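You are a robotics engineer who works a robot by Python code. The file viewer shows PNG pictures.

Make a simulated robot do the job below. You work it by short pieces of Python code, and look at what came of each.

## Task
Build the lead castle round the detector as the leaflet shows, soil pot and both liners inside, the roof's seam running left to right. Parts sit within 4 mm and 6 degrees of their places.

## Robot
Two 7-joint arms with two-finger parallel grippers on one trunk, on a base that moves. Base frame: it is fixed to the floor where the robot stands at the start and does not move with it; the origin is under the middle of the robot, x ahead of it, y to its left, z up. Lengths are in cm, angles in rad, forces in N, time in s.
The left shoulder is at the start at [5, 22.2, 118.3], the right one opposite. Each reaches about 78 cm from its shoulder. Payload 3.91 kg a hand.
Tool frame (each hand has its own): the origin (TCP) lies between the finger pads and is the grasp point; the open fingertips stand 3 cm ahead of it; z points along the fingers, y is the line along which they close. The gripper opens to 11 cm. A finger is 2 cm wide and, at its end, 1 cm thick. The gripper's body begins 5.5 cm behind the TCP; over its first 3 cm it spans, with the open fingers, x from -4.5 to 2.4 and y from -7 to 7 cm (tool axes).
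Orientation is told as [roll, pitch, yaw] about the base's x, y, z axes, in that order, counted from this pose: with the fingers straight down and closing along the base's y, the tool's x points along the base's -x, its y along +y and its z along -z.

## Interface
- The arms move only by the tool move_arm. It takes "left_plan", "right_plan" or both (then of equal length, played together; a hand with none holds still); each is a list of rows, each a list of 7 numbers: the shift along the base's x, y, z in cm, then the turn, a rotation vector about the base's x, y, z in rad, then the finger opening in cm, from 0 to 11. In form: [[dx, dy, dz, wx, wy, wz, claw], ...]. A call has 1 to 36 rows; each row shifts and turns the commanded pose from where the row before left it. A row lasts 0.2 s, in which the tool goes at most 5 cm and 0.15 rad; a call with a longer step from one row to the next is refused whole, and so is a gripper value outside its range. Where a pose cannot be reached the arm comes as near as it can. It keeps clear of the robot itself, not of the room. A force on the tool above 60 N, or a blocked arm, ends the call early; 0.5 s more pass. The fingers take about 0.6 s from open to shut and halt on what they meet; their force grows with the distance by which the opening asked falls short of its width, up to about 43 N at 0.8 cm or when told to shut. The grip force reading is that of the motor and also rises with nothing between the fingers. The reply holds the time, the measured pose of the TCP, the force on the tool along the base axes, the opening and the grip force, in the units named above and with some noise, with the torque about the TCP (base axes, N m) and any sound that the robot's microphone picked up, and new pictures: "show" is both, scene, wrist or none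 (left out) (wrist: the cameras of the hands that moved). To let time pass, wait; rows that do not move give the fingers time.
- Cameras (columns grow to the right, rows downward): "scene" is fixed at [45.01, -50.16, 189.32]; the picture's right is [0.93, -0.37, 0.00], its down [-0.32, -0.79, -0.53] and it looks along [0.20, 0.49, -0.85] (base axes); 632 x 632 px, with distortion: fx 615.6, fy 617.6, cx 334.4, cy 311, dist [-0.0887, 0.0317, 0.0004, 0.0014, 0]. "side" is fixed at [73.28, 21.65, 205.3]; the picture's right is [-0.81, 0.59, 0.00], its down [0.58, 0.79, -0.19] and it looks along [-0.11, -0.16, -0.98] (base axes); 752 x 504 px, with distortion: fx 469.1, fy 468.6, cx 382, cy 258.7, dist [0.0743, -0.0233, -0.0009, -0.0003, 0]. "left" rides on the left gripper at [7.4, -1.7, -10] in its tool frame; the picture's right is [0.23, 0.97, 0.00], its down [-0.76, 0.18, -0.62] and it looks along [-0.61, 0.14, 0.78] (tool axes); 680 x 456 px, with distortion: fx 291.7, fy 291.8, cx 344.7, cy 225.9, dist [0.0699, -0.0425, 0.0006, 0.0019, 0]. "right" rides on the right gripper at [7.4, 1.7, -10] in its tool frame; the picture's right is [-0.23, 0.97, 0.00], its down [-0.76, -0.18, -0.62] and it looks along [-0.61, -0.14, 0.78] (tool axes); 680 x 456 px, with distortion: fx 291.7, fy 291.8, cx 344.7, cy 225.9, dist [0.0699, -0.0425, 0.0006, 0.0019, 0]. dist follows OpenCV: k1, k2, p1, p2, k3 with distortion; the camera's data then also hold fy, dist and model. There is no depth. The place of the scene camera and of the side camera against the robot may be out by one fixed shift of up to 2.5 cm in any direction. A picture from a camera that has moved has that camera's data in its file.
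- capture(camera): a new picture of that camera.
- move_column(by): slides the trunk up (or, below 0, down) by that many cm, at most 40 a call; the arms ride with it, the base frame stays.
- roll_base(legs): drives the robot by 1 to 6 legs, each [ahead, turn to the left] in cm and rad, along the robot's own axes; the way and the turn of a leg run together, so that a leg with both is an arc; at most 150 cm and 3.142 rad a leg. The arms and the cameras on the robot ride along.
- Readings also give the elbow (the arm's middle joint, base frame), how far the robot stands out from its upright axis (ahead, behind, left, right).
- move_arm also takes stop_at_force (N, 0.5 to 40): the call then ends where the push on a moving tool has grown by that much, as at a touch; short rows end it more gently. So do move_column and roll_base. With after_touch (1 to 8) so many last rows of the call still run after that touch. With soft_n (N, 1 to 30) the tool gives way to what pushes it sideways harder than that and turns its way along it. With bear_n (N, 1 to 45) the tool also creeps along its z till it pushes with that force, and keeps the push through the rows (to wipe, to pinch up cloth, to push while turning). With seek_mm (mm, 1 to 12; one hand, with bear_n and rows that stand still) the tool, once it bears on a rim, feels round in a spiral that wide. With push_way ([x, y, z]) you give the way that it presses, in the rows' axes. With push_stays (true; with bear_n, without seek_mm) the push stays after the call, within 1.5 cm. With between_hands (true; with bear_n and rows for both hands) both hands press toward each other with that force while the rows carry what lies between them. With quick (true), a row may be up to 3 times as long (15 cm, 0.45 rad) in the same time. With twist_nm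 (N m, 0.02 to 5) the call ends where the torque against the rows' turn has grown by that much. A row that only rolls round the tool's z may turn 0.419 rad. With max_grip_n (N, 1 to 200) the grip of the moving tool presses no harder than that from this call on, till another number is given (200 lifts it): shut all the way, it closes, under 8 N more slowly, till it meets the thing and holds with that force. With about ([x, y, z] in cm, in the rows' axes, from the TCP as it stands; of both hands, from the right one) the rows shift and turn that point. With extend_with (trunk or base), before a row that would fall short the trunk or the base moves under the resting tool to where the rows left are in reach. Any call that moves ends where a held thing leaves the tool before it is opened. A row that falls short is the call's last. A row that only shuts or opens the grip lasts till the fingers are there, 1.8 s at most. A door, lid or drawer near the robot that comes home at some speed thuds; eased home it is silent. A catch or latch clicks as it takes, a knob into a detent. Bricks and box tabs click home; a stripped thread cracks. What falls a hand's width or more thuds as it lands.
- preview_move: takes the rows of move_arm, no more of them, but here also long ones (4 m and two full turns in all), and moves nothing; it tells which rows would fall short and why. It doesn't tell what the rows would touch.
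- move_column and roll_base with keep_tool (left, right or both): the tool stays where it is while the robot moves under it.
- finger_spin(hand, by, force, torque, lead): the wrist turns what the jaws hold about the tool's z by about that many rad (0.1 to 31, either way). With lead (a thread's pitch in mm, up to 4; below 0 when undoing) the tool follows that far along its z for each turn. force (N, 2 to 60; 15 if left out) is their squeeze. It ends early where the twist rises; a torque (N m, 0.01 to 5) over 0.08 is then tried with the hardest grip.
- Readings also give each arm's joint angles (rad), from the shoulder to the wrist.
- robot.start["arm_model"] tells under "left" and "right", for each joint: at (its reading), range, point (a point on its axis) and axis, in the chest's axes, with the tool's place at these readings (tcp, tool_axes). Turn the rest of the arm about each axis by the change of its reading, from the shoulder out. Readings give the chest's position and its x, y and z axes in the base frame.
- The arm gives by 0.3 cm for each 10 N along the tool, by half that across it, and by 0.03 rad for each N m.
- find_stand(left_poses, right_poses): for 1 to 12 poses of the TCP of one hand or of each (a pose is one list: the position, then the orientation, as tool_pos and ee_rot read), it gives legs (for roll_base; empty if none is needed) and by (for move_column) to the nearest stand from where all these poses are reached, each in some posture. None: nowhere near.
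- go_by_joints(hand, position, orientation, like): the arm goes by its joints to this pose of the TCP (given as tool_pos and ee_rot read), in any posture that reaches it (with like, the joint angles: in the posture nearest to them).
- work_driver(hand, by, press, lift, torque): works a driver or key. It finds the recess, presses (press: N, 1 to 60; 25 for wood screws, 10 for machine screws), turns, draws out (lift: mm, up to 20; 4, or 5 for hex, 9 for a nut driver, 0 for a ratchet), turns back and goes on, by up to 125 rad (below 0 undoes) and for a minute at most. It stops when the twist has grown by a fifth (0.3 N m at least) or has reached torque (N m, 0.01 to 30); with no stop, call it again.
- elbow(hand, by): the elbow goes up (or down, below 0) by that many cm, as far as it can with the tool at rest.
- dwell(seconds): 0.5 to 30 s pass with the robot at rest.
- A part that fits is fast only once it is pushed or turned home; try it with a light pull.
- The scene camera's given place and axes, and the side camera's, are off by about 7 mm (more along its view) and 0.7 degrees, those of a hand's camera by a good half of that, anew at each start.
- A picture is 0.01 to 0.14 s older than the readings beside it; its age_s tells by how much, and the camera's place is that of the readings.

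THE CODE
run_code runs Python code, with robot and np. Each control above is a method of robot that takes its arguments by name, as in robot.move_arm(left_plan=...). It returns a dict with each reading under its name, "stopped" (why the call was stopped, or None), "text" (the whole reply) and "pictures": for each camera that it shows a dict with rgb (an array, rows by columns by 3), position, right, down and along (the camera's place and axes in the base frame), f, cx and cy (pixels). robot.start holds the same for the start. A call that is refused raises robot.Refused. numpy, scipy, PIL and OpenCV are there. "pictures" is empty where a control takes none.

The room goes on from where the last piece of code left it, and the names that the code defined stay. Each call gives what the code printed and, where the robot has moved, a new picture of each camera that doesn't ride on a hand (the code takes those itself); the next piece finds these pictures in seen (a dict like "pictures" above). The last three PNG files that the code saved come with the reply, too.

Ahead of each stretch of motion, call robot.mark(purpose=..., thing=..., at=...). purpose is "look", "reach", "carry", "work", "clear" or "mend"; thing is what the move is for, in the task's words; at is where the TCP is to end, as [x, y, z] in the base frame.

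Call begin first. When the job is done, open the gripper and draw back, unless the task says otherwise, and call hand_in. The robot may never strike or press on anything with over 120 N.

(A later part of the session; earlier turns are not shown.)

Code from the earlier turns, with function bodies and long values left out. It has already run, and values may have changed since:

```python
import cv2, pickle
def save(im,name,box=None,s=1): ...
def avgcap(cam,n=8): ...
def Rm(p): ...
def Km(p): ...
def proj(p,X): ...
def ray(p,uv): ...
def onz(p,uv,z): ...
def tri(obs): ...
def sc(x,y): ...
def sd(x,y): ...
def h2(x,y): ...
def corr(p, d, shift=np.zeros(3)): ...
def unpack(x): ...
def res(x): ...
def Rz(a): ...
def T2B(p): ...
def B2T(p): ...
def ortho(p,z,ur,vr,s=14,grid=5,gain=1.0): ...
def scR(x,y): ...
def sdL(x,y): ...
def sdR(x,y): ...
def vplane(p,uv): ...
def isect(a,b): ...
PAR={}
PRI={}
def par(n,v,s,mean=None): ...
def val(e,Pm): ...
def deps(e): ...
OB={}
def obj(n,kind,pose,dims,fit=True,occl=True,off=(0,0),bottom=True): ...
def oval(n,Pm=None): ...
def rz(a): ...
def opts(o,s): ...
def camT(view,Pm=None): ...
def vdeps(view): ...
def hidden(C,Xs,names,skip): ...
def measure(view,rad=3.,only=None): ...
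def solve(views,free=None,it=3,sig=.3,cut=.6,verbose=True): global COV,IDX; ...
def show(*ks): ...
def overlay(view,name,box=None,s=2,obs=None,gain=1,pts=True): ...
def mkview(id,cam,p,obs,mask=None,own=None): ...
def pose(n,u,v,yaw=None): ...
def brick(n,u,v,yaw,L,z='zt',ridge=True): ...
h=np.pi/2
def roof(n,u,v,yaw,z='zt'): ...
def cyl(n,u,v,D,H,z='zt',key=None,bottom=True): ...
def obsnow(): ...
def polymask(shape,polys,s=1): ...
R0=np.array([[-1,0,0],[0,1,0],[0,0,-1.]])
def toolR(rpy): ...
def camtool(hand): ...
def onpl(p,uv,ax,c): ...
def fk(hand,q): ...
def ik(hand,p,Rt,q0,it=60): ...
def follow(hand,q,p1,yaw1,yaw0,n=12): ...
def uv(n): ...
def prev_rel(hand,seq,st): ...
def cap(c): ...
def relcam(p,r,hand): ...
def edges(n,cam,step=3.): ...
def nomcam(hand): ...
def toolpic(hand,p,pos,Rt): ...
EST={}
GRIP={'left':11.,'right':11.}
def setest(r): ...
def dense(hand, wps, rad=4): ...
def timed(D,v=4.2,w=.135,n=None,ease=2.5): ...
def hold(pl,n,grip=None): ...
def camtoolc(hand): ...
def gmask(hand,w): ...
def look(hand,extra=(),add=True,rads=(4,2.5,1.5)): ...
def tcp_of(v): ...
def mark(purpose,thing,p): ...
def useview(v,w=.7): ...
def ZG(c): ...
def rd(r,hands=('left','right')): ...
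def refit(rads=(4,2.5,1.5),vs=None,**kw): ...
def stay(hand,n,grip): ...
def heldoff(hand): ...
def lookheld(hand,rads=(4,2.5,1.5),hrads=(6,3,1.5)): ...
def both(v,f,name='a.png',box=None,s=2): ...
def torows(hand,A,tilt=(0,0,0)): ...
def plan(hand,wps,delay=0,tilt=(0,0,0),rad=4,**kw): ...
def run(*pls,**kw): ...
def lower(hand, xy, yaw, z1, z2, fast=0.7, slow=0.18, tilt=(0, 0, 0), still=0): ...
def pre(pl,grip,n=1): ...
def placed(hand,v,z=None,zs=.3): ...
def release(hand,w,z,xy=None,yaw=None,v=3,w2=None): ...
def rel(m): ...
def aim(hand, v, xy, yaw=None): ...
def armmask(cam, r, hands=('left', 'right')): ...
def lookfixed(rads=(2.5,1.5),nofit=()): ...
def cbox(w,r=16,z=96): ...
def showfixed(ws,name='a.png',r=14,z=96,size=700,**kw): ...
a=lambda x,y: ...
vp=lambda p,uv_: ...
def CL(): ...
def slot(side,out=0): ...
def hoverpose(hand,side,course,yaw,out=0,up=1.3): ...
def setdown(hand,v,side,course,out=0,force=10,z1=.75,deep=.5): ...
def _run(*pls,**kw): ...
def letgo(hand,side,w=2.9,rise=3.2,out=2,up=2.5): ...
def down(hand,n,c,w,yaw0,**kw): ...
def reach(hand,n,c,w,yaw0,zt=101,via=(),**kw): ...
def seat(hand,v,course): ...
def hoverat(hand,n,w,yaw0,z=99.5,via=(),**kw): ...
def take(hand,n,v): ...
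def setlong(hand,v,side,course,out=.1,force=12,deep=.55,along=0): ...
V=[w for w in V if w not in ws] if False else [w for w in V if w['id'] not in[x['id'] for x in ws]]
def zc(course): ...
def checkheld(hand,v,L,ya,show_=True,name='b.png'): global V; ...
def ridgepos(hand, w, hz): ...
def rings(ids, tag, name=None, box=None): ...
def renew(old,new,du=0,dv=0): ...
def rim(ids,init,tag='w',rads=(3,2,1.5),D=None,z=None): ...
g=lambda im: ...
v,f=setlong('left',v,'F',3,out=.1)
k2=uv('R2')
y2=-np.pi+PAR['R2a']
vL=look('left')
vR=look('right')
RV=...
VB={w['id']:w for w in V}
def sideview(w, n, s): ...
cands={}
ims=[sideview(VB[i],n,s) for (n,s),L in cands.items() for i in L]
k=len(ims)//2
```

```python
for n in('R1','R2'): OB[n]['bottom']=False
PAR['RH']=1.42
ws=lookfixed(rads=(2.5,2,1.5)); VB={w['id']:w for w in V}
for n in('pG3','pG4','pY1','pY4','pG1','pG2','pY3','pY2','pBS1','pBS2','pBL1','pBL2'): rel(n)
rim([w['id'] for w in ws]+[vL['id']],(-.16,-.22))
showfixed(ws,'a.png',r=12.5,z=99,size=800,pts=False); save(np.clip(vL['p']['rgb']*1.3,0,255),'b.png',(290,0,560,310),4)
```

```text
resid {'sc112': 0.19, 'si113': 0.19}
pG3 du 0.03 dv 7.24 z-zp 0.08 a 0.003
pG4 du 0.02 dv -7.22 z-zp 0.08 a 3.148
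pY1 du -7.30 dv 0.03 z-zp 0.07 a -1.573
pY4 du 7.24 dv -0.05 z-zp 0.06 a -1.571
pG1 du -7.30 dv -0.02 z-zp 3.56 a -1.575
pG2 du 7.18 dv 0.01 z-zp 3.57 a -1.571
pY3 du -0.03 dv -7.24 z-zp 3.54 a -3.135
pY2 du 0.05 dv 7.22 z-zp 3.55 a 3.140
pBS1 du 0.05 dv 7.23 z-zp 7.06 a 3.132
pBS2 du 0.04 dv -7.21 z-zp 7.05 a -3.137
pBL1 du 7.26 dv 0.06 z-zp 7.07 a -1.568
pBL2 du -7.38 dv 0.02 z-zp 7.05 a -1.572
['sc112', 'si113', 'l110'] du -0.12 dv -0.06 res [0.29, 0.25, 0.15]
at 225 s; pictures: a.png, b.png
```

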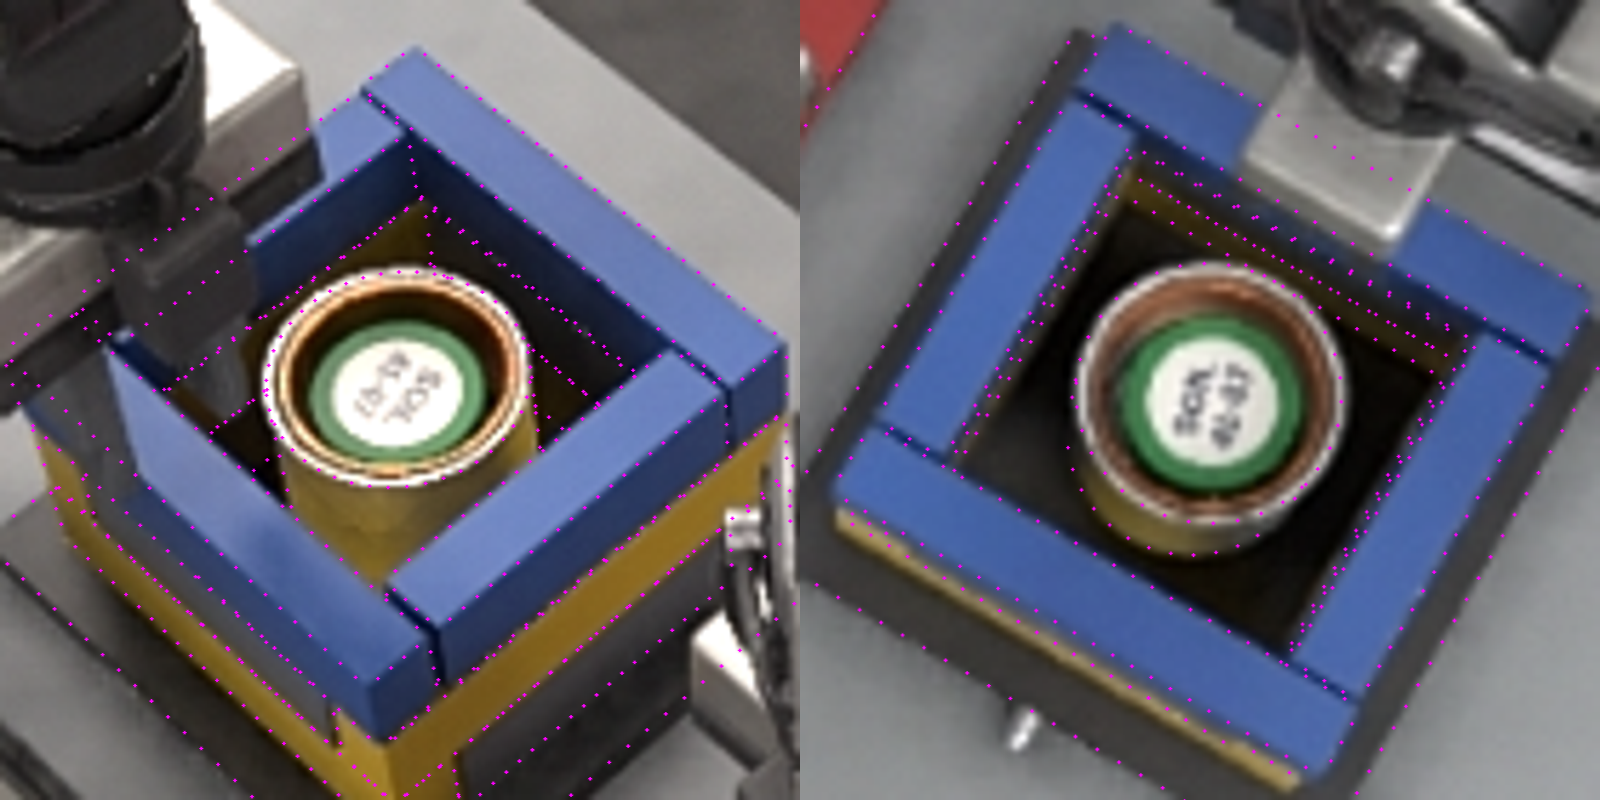

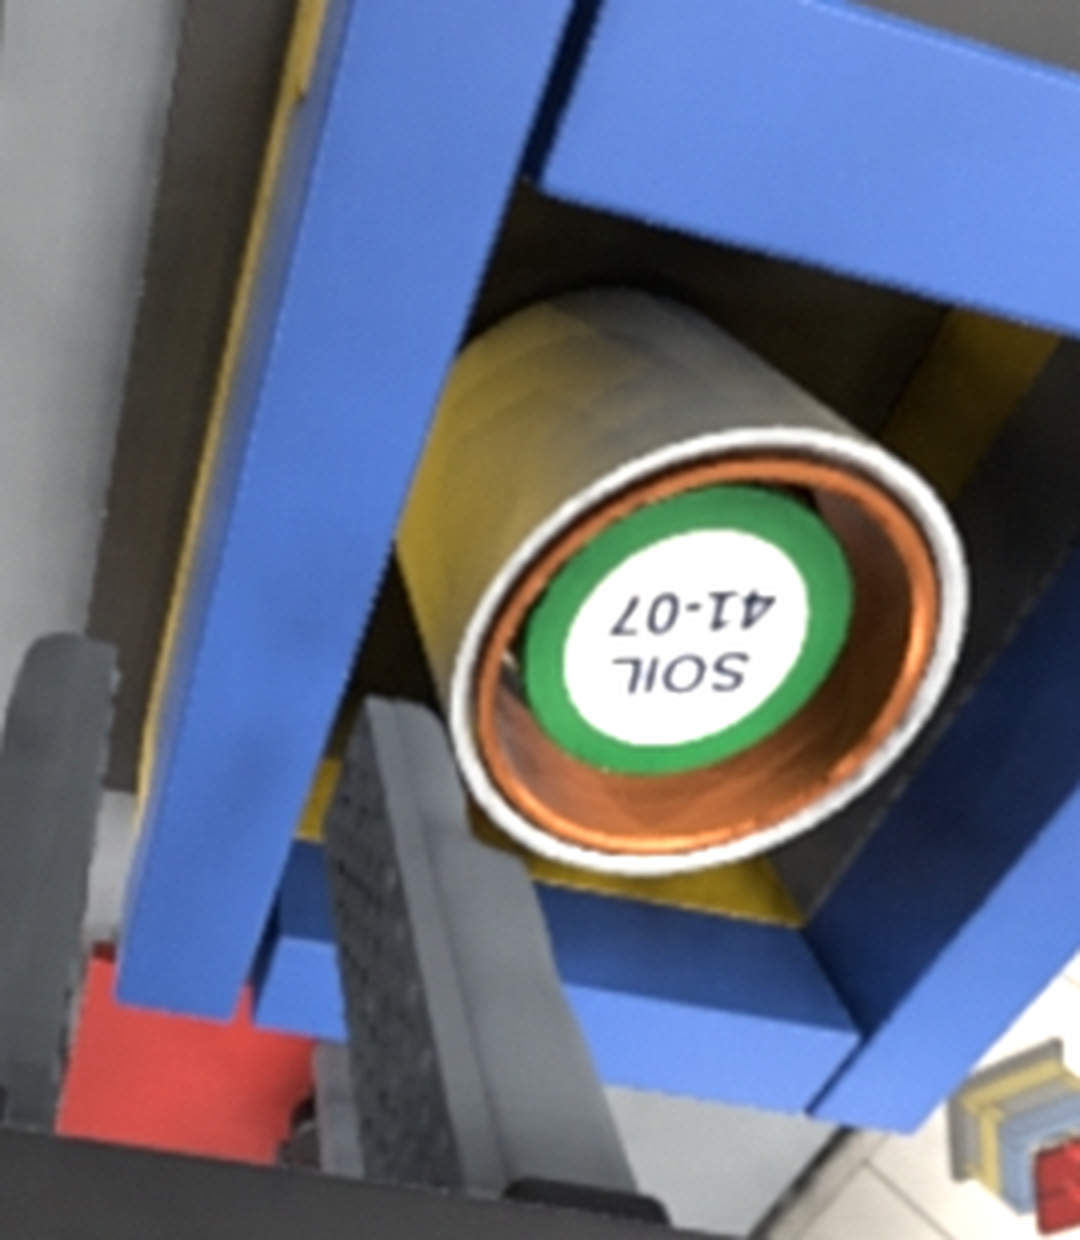

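```python
ids=[w['id'] for w in ws]+[vL['id']]
print('pot label'); rim(ids,(-.12,.1),D=4.03,z=PAR['ppotz']+PAR['potH']); print('copper inner'); rim([vL['id']],(0,0),D=6.68,z=PAR['psnz']+PAR['cuH'])
PAR['sn5u']=PAR['Pu']-.12; PAR['sn5v']=PAR['Pv']-.06; renew('sn5','sn6')
useview(vR); take('right','R2',vR); PRI['hR2a']=(0,.02); PRI['hR2v']=(0,.03); PRI['hR2z']=(PAR['hR2z'],.05); PRI['hR2u']=(PAR['hR2u'],.05)
r=run(stay('right',2,0),max_grip_n=200)
ZW=PAR['zp']+.07+3*3.49
def roofpose(hand,s,yaw,up):
    d,a=heldoff(hand); xy=uv('P')+(rz(PAR['Pa'])@[s*4.31,0,0])[:2]; yw=yaw+((PAR['Pa']+h-a-yaw+h)%np.pi-h)
    return np.r_[xy-(rz(yw)@d)[:2],ZW+up-d[2]],yw,xy
hp,yw,xy=roofpose('right',1,-h,1.0); mark('carry','roof plate, back half',hp-[0,0,1.5]); p0=EST['right']['p']; y0=EST['right']['yaw']
k1=uv('R1')
r=run(hold(plan('right',[(*p0[:2],99,y0,0,2),(p0[0]+.5,p0[1],109.5,y0+.9,0,3.5),(*hp[:2],109.5,yw,0,1.2),(*hp,yw,0)],v=2.6,ease=4.5,w=.11),3),
      plan('left',[(-3,20,108.5,-.8,4,8),(*k1,105,PAR['R1a'],4,3),(*k1,100,PAR['R1a'],4)],v=3.6,ease=3))
print('aimed',hp,xy); print([l for l in r['text'].split('\n') if 'mean' in l]); vL=look('left'); refit(vs=[vL]); useview(vL); v,f=lookheld('right'); both(v,f,s=1.3); overlay(vL,'b.png',s=1.0)
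```

```text
pot label
['sc112', 'si113', 'l110'] du -0.09 dv 0.08 res [0.14, 0.15, 0.16]
copper inner
['l110'] du -0.13 dv 0.01 res [0.39]
in hand [ 0.09  0.02 -4.81] 0.0
225.4 r [  0.44 -20.93  94.97] rpy [-0.002, -0.003, -3.139] F [ 1.2 -0.2 -0.9] T [-0.03  0.02  0.06] w 2.36 42.7 el [-20. -41. 118.] q [1.6, 1.0, -1.7, 1.8, -1.6, 1.4, 0.8] cz 118.08
231.5 r [  4.91  -0.15 107.85] rpy [-0.009, -0.003, -1.574] F [  0.1   0.4 -19.5] T [ 0.02 -0.04  0.01] w 2.36 43.1 el [-10. -24. 123.] q [1.7, 0.3, -1.5, 1.4, -1.4, 1.7, -0.5] cz 117.98
231.5 l [  5.47  41.96 100.02] rpy [0.009, 0.002, 0.011] F [ 0.3 -0.2 -0.4] T [ 0.03 -0.01  0.02] w 4.04 0.0 el [-21.  52. 118.] q [1.6, 1.0, -1.5, 1.5, 1.6, -1.6, 0.4] cz 117.98
aimed [  4.89  -0.07 107.9 ] [ 4.89 -0.16]
['left_mean force: [-0.06, 0.12, 0.12]', 'right_mean force: [-0.09, 0.06, -19.79]']
resid {'l114': 0.22}
hR2u=0.010±0.02  hR2v=-0.002±0.01  hR2z=295.201±0.02  hR2a=0.001±0.00
resid {'r115': 0.26}
tcp [  5.02  -0.08 107.8 ] thing at [  4.97  -0.1  103.  ] yaw -1.573 res 0.42
at 231 s; pictures: scene, side, a.png, b.png
```

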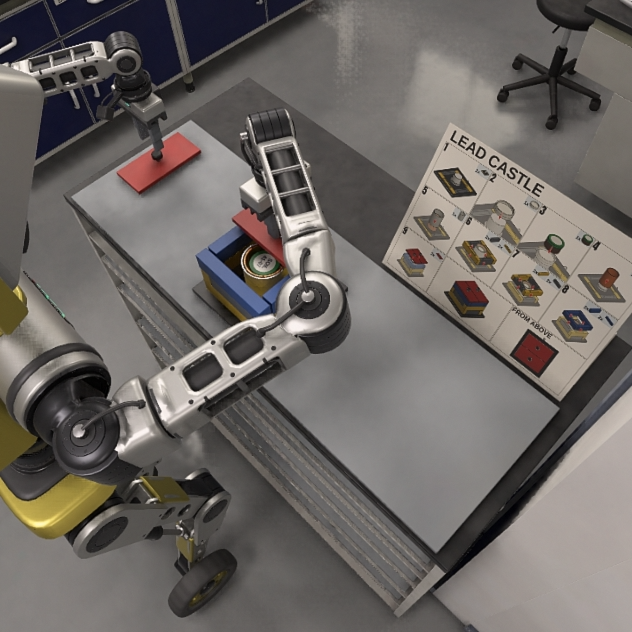

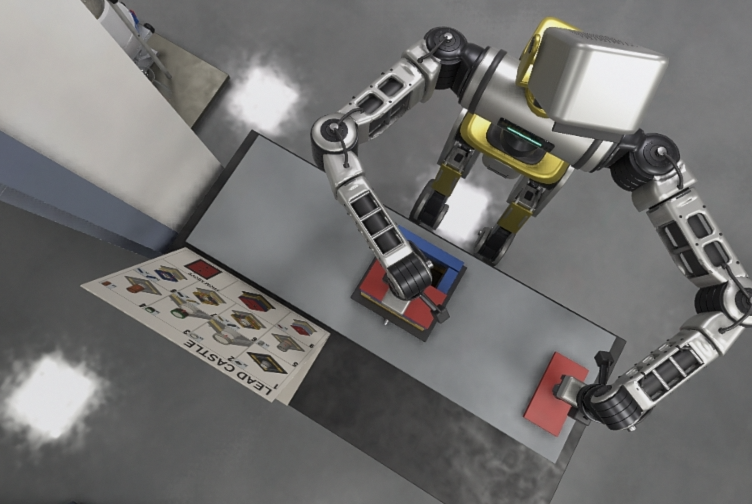

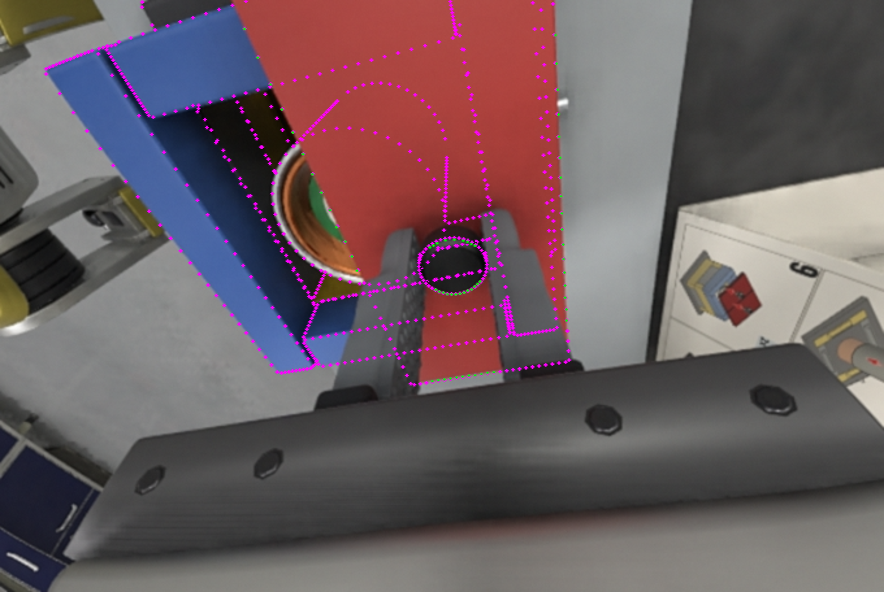

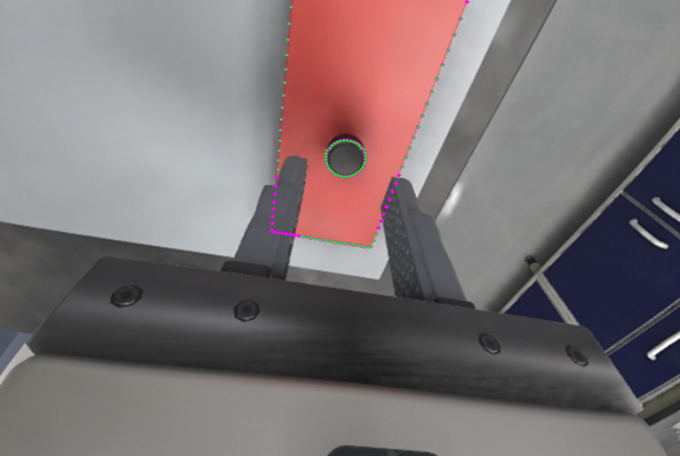

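```python
def setroof(hand,v,s,du=4.31):
    xy=uv('P')+(rz(PAR['Pa'])@[s*du,0,0])[:2]; c,yw=aim(hand,v,xy,PAR['Pa']+h); d,_=heldoff(hand); z=ZW-.47-d[2]
    print('corr',(c-EST[hand]['p'][:2]).round(2),round(yw-EST[hand]['yaw'],3))
    r=run(lower(hand,c,yw,z+.7,z-.65,fast=.25,slow=.16),stop_at_force=16)
    v,f=lookheld(hand,hrads=(3,1.5)); p,Rt=tcp_of(v); q=p+Rt@R0.T@heldoff(hand)[0]
    print('  off',(q[:2]-xy).round(2),'slab underside over wall top %.2f'%(q[2]+.47-ZW)); return v,f
v,f=setroof('right',v,1); both(v,f,s=1.3)
```

```text
corr [-0.08 -0.07] 0.003
234.1 r [  4.78  -0.09 106.36] rpy [-0.004, -0.003, -1.572] F [ 2.8 -0.1 -5. ] T [-0.11  0.15  0.01] w 2.36 42.8 el [-10. -25. 122.] q [1.7, 0.3, -1.5, 1.4, -1.4, 1.7, -0.5] cz 117.99
hR2u=0.039±0.02  hR2v=0.006±0.01  hR2z=295.196±0.02  hR2a=-0.001±0.00
resid {'r116': 0.25}
tcp [  4.85  -0.17 106.38] thing at [  4.83  -0.21 101.58] yaw -1.568 res 0.27
  off [-0.06 -0.05] slab underside over wall top -0.04
at 234 s; pictures: scene, side, a.png
```

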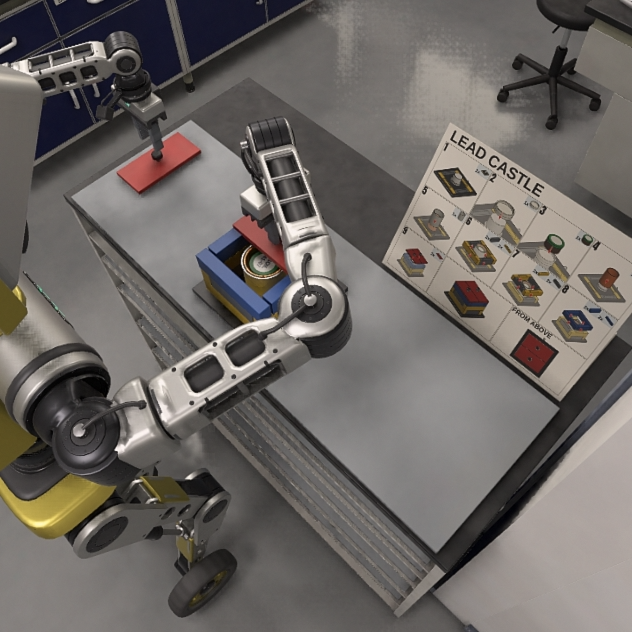

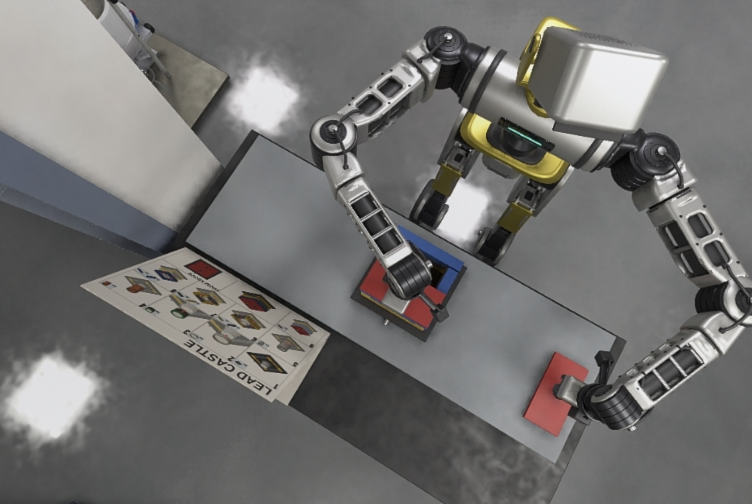

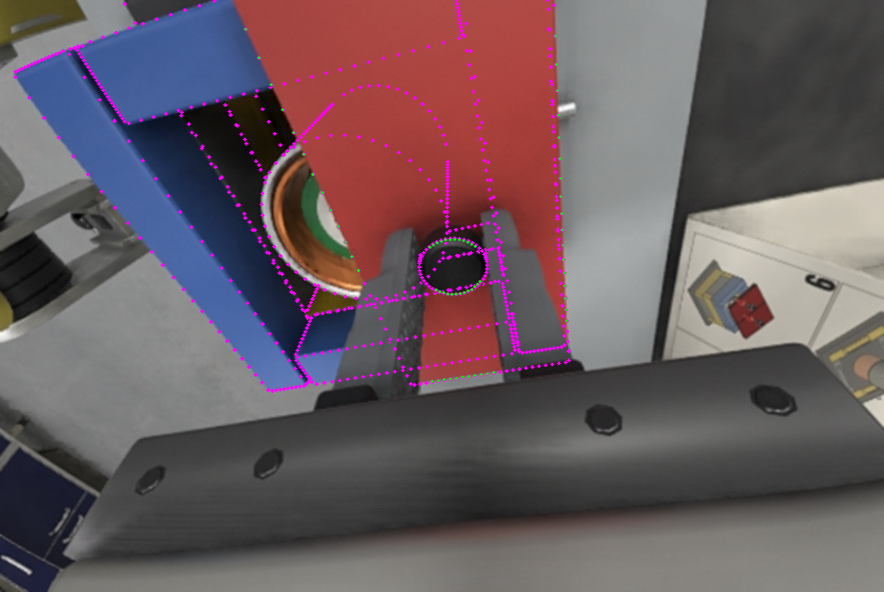

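```python
useview(v); placed('right',v,z=ZW-.47,zs=.1)
mark('clear','roof plate',EST['right']['p']+[0,-1.5,5])
k1=uv('R1'); e=EST['right']
r=run(release('right',4.2,110.5,xy=(e['p'][0],e['p'][1]-1.5,111.3),v=2),plan('left',[(*k1,98,PAR['R1a'],4,1),(*k1,ZG(1.9),PAR['R1a'],4)],v=1.3))
vL=look('left'); vR=look('right'); refit(vs=[vL,vR]); rel('pR2'); useview(vL); useview(vR)
take('left','R1',vL); PRI['hR1a']=(0,.02); PRI['hR1v']=(0,.03); PRI['hR1z']=(PAR['hR1z'],.05); PRI['hR1u']=(PAR['hR1u'],.05)
overlay(vL,'a.png',s=1); overlay(vR,'b.png',s=1.3)
```

```text
237.4 r [  4.73  -1.63 110.81] rpy [-0.008, -0.001, -1.566] F [ 0.4  0.2 -0.3] T [ 0.04 -0.01 -0.02] w 4.16 0.0 el [-10. -25. 125.] q [1.8, 0.4, -1.5, 1.4, -1.4, 1.8, -0.5] cz 118.03
237.4 l [ 5.86 41.86 94.84] rpy [0.009, 0.0, 0.011] F [0.3 0.1 0.1] T [-0.01  0.05  0.  ] w 4.04 0.1 el [-21.  52. 116.] q [1.5, 1.0, -1.6, 1.4, 1.5, -1.5, 0.4] cz 118.03
resid {'l117': 0.2, 'r118': 0.23}
pR2 du 4.32 dv -0.06 z-zp 10.05 a -1.566
in hand [-0.19  0.11 -4.7 ] -0.003
at 237 s; pictures: scene, side, a.png, b.png
```

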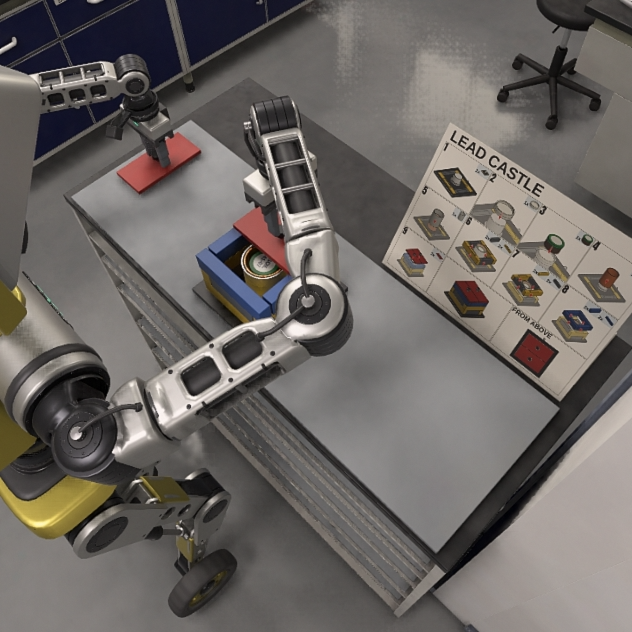

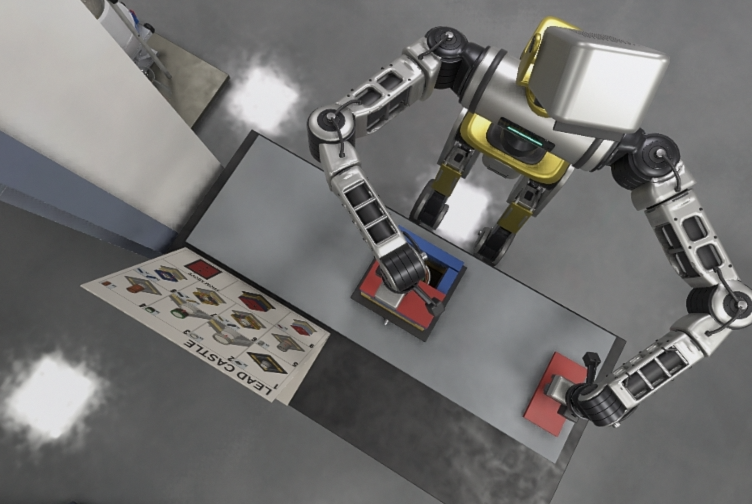

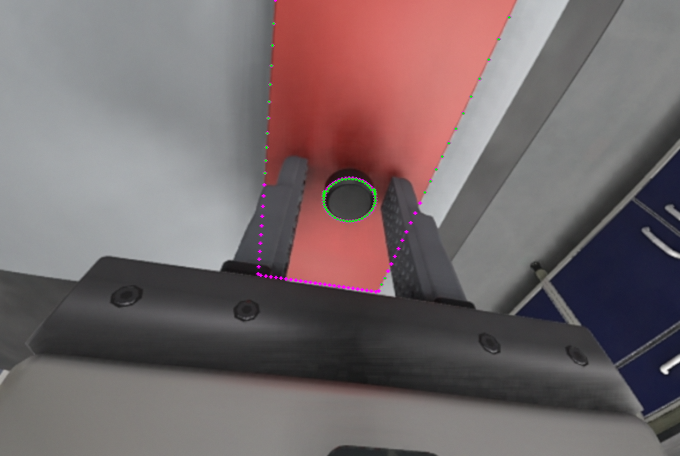

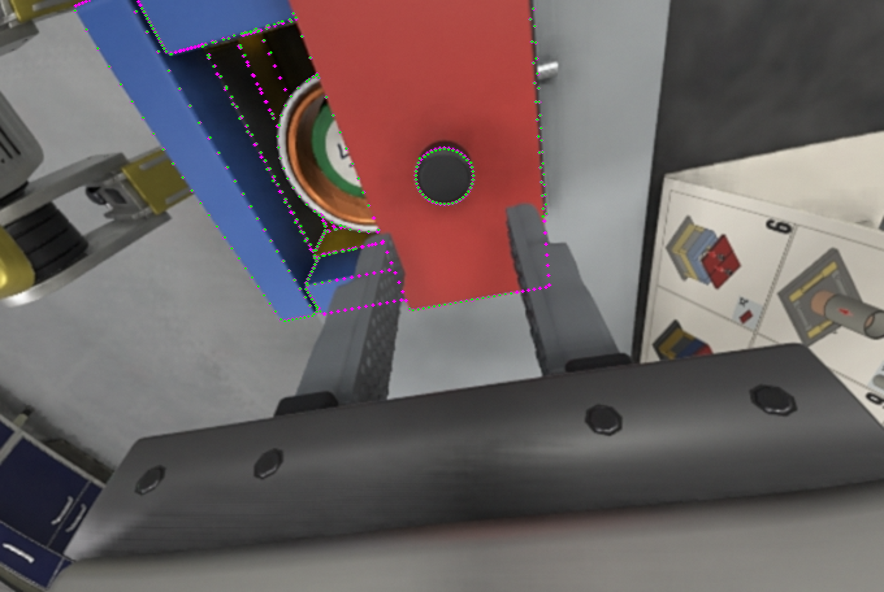

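```python
r=run(stay('left',2,0),max_grip_n=200)
hp,yw,xy=roofpose('left',-1,-h,1.35); hp[0]-=.15; mark('carry','roof plate, front half',hp-[0,0,1.8]); p0=EST['left']['p']; y0=EST['left']['yaw']
r=run(hold(plan('left',[(*p0[:2],100,y0,0,3),(-4.5,20,109.7,yw,0,7),(hp[0]-.2,hp[1],109.7,yw,0,1.2),(*hp,yw,0)],v=2.9,ease=4.5,w=.115),2),
      plan('right',[(3,-16,112,-h,8,8),(-5,-35,112,-h,11)],v=3.3,ease=3))
print('aimed',hp,xy); v,f=lookheld('left'); both(v,f,s=1.3); ws=lookfixed(); rel('pR2')
```

```text
238.1 l [ 5.84 41.96 94.84] rpy [0.006, -0.002, 0.011] F [-1.1  2.8  0.4] T [-0.06 -0.05  0.02] w 2.37 42.9 el [-21.  52. 116.] q [1.5, 1.0, -1.6, 1.4, 1.5, -1.5, 0.4] cz 118.03
244.6 l [ -3.9   -0.47 108.19] rpy [0.006, 0.003, -1.57] F [ -0.4   0.3 -19.9] T [-0.04  0.05 -0.02] w 2.37 43.2 el [ -9.  27. 123.] q [1.7, 0.1, -1.4, 1.5, 1.7, -1.7, -0.1] cz 118.06
244.6 r [ -5.15 -35.05 111.93] rpy [-0.004, 0.001, -1.575] F [ 0.2  0.7 -0.1] T [0.02 0.01 0.  ] w 10.98 0.1 el [-30. -45. 121.] q [1.9, 1.3, -1.5, 1.8, -1.4, 1.9, -1.1] cz 118.06
aimed [ -3.88  -0.36 108.14] [-3.73 -0.18]
hR1u=-0.153±0.02  hR1v=-0.026±0.01  hR1z=295.285±0.03  hR1a=-0.002±0.00
resid {'l119': 0.23}
tcp [ -3.78  -0.55 108.11] thing at [ -3.79  -0.38 103.4 ] yaw -1.571 res 0.25
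resid {'sc120': 0.17, 'si121': 0.2}
pR2 du 4.32 dv -0.07 z-zp 10.07 a -1.568
at 245 s; pictures: scene, side, a.png
```

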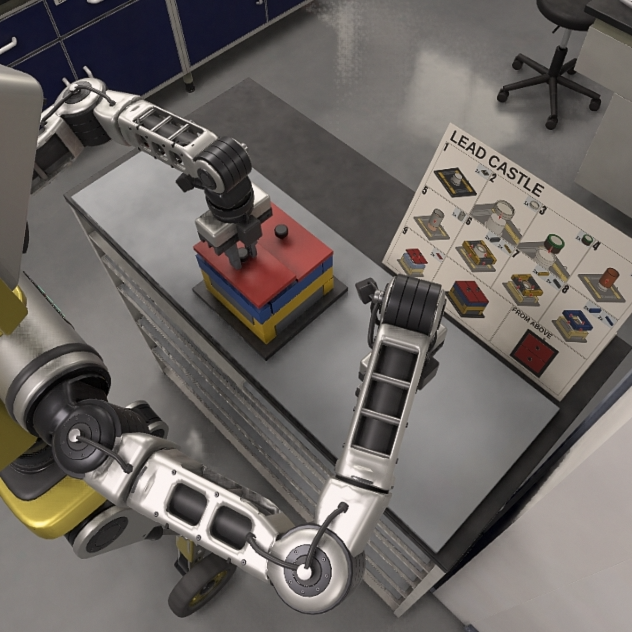

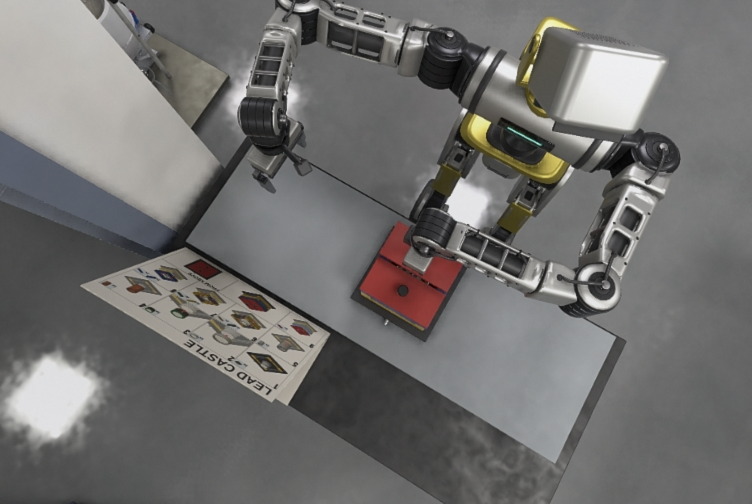

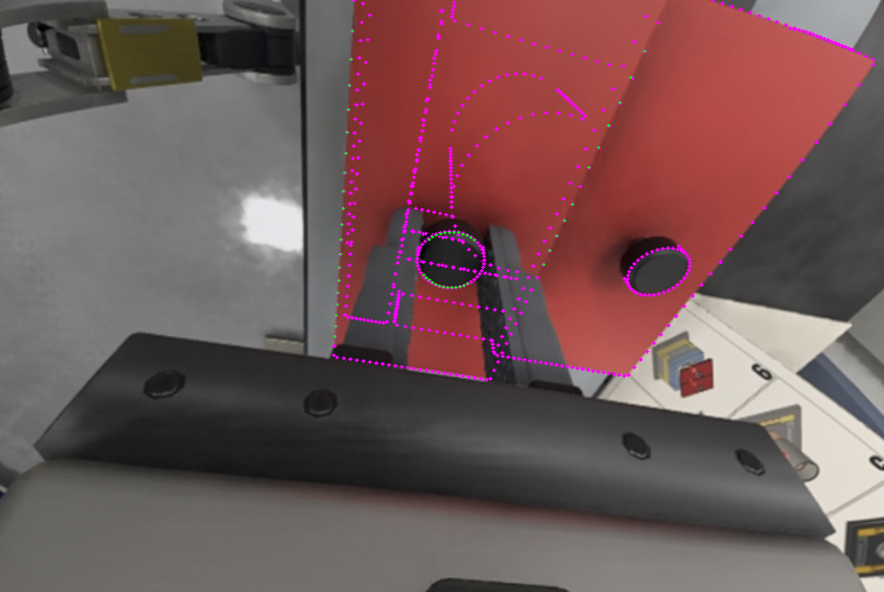

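```python
v,f=setroof('left',v,-1,du=4.33); both(v,f,s=1.3)
```

```text
corr [0.04 0.21] 0.001
248.3 l [ -3.87  -0.06 106.3 ] rpy [0.007, 0.003, -1.57] F [ -1.9  -0.5 -16.4] T [-0.04 -0.06  0.02] w 2.37 42.6 el [ -9.  28. 122.] q [1.7, 0.1, -1.5, 1.5, 1.7, -1.7, -0.1] cz 118.05
STOPPED stopped in row 14 (left hand): the force on the tool changed by as much as was asked; the commanded pose now lies on the row's line, as far along as the tool got
hR1u=-0.163±0.02  hR1v=-0.021±0.01  hR1z=295.297±0.02  hR1a=-0.002±0.00
resid {'l122': 0.23}
tcp [ -3.83  -0.27 106.3 ] thing at [ -3.82  -0.1  101.6 ] yaw -1.570 res 0.22
  off [-0.06  0.08] slab underside over wall top -0.02
at 248 s; pictures: scene, side, a.png
```

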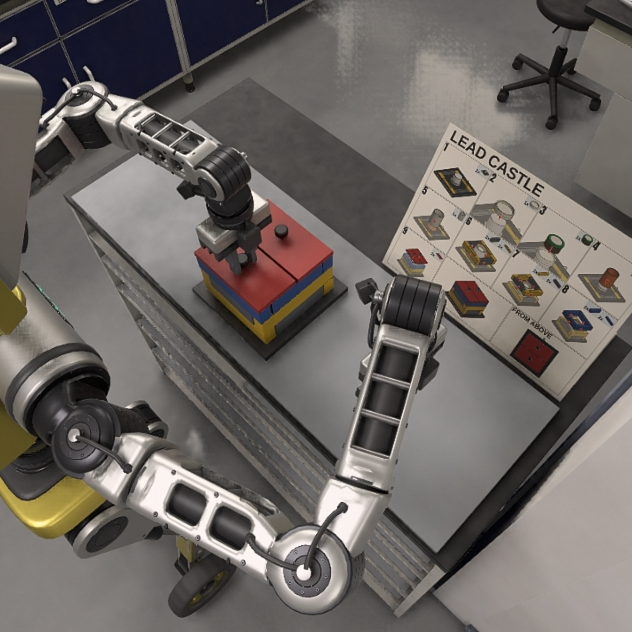

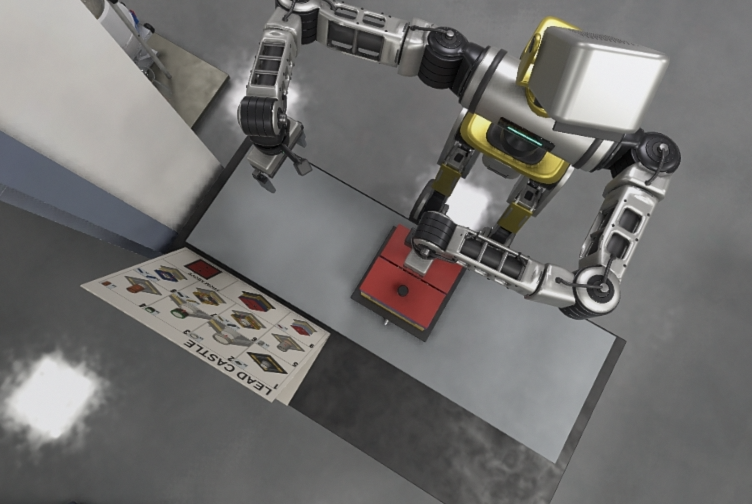

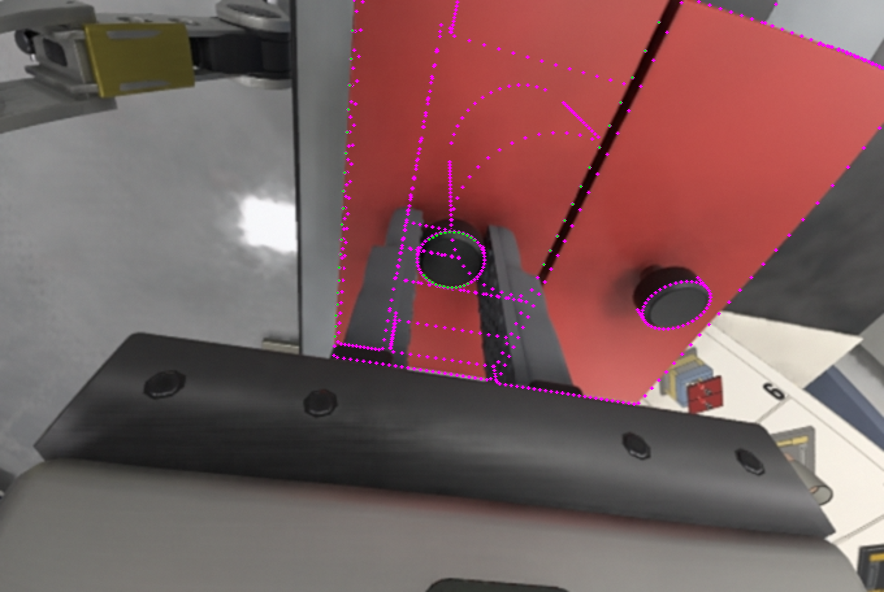

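```python
useview(v); placed('left',v,z=ZW-.47,zs=.15); p0=EST['left']['p']
mark('clear','roof plate',[-6,32,112]); GRIP['left']=4.2
r=run(pre(plan('left',[(*p0[:2],112,-h,4.2,1.5),(-6,32,112,-h,11)],v=3.2,ease=3.5),4.2))
ws=lookfixed(rads=(2.5,2,1.5))
# fresh, independent fit of every outer part on these last pictures
old=dict(PAR); names_=('pG3','pG4','pY1','pY4','pG1','pG2','pY3','pY2','pBS1','pBS2','pBL1','pBL2','pR2','pR1')
for n in names_: rel(n)
print([w['rms'] for w in ws])
showfixed(ws,'a.png',r=13,z=99,size=800,pts=False)
```

```text
252.9 l [ -6.15  31.97 112.01] rpy [-0.009, 0.0, -1.571] F [ 0.2  0.5 -1. ] T [ 0.   -0.02  0.  ] w 10.96 0.0 el [-23.  53. 122.] q [1.8, 1.1, -1.3, 2.0, 1.8, -1.9, -0.6] cz 117.93
resid {'sc123': 0.13, 'si124': 0.15}
pG3 du 0.03 dv 7.24 z-zp 0.08 a 0.003
pG4 du 0.02 dv -7.22 z-zp 0.08 a 3.148
pY1 du -7.30 dv 0.02 z-zp 0.07 a -1.573
pY4 du 7.24 dv -0.05 z-zp 0.07 a -1.571
pG1 du -7.30 dv -0.02 z-zp 3.56 a -1.575
pG2 du 7.18 dv 0.01 z-zp 3.57 a -1.571
pY3 du -0.03 dv -7.25 z-zp 3.55 a -3.135
pY2 du 0.05 dv 7.23 z-zp 3.55 a 3.139
pBS1 du 0.05 dv 7.22 z-zp 7.06 a 3.135
pBS2 du 0.04 dv -7.21 z-zp 7.05 a -3.137
pBL1 du 7.26 dv 0.05 z-zp 7.06 a -1.568
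pBL2 du -7.36 dv 0.02 z-zp 7.03 a -1.576
pR2 du 4.31 dv -0.08 z-zp 10.07 a -1.568
pR1 du -4.43 dv 0.05 z-zp 10.09 a -1.571
[np.float64(0.12990841044694756), np.float64(0.15203676961929857)]
at 253 s; pictures: scene, side, a.png
```

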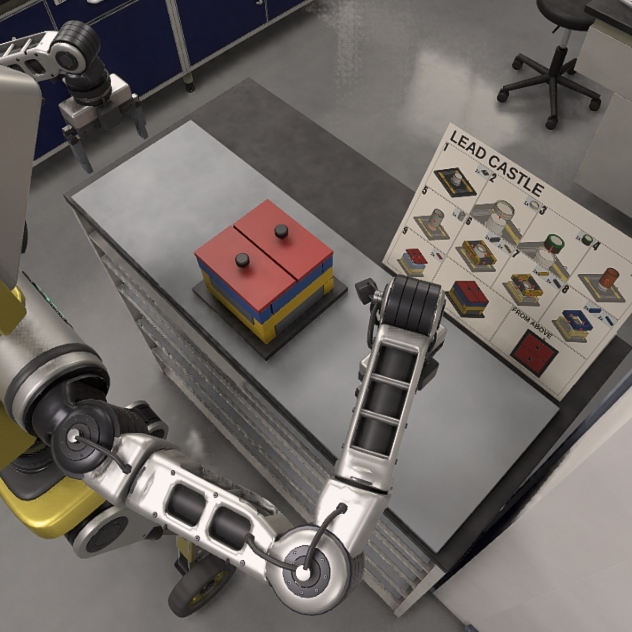

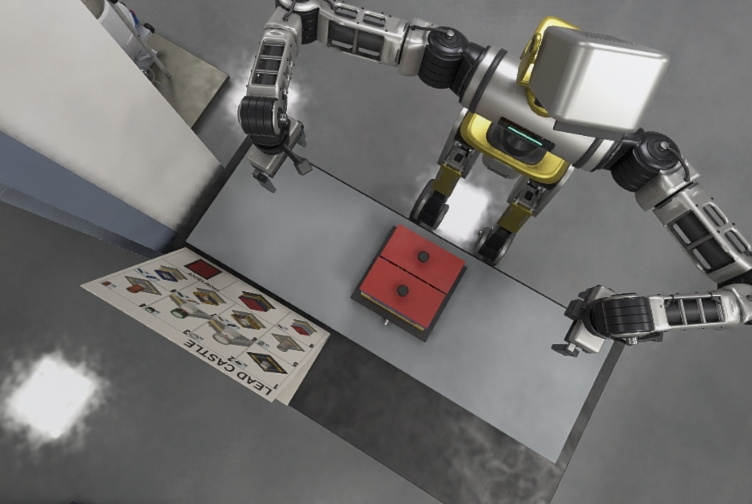

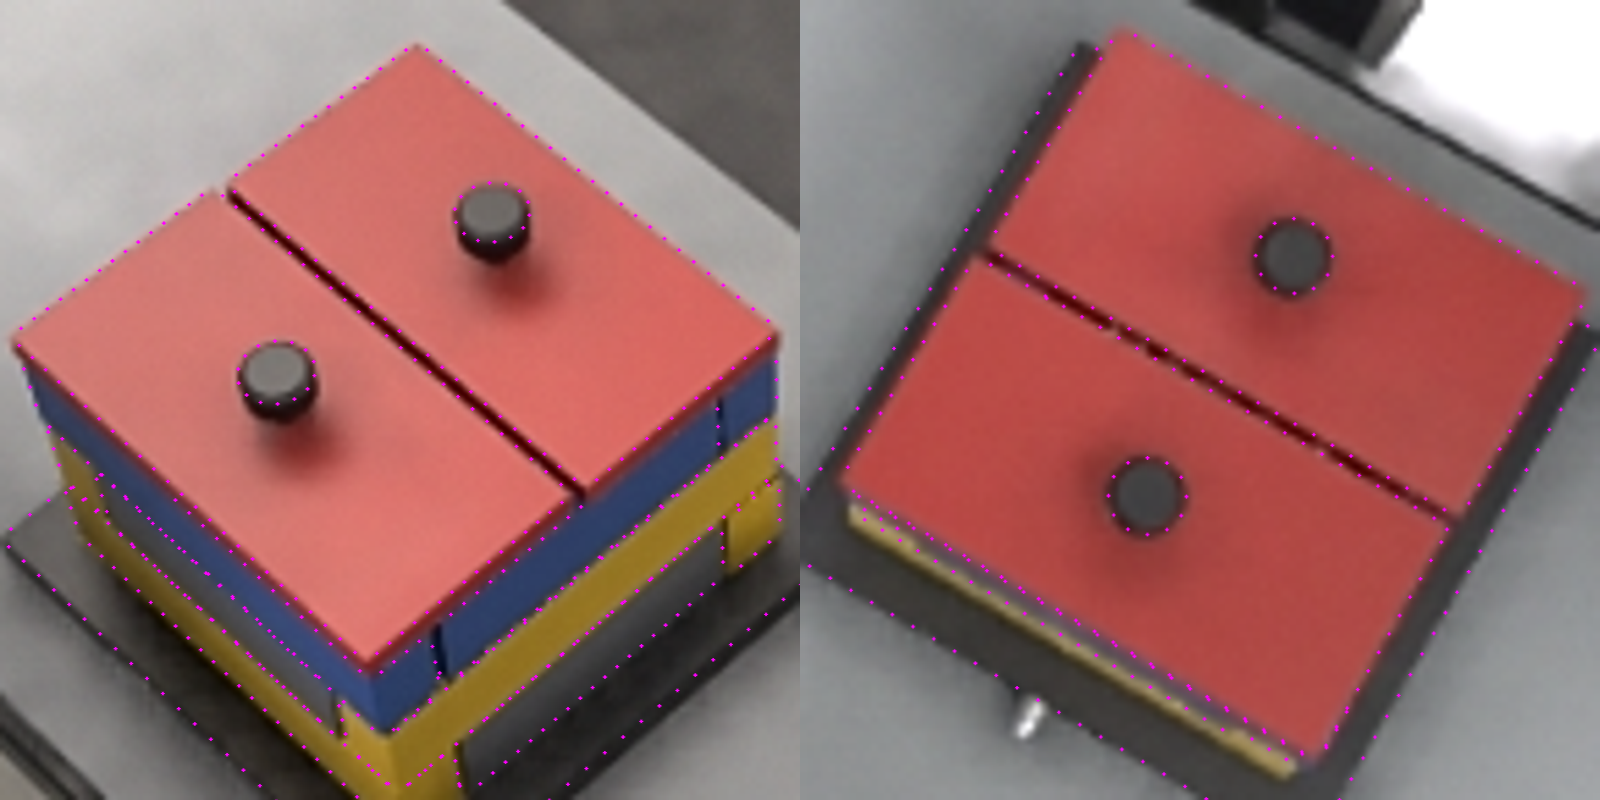

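Request:
hand_in()

```text
Handed in.
```

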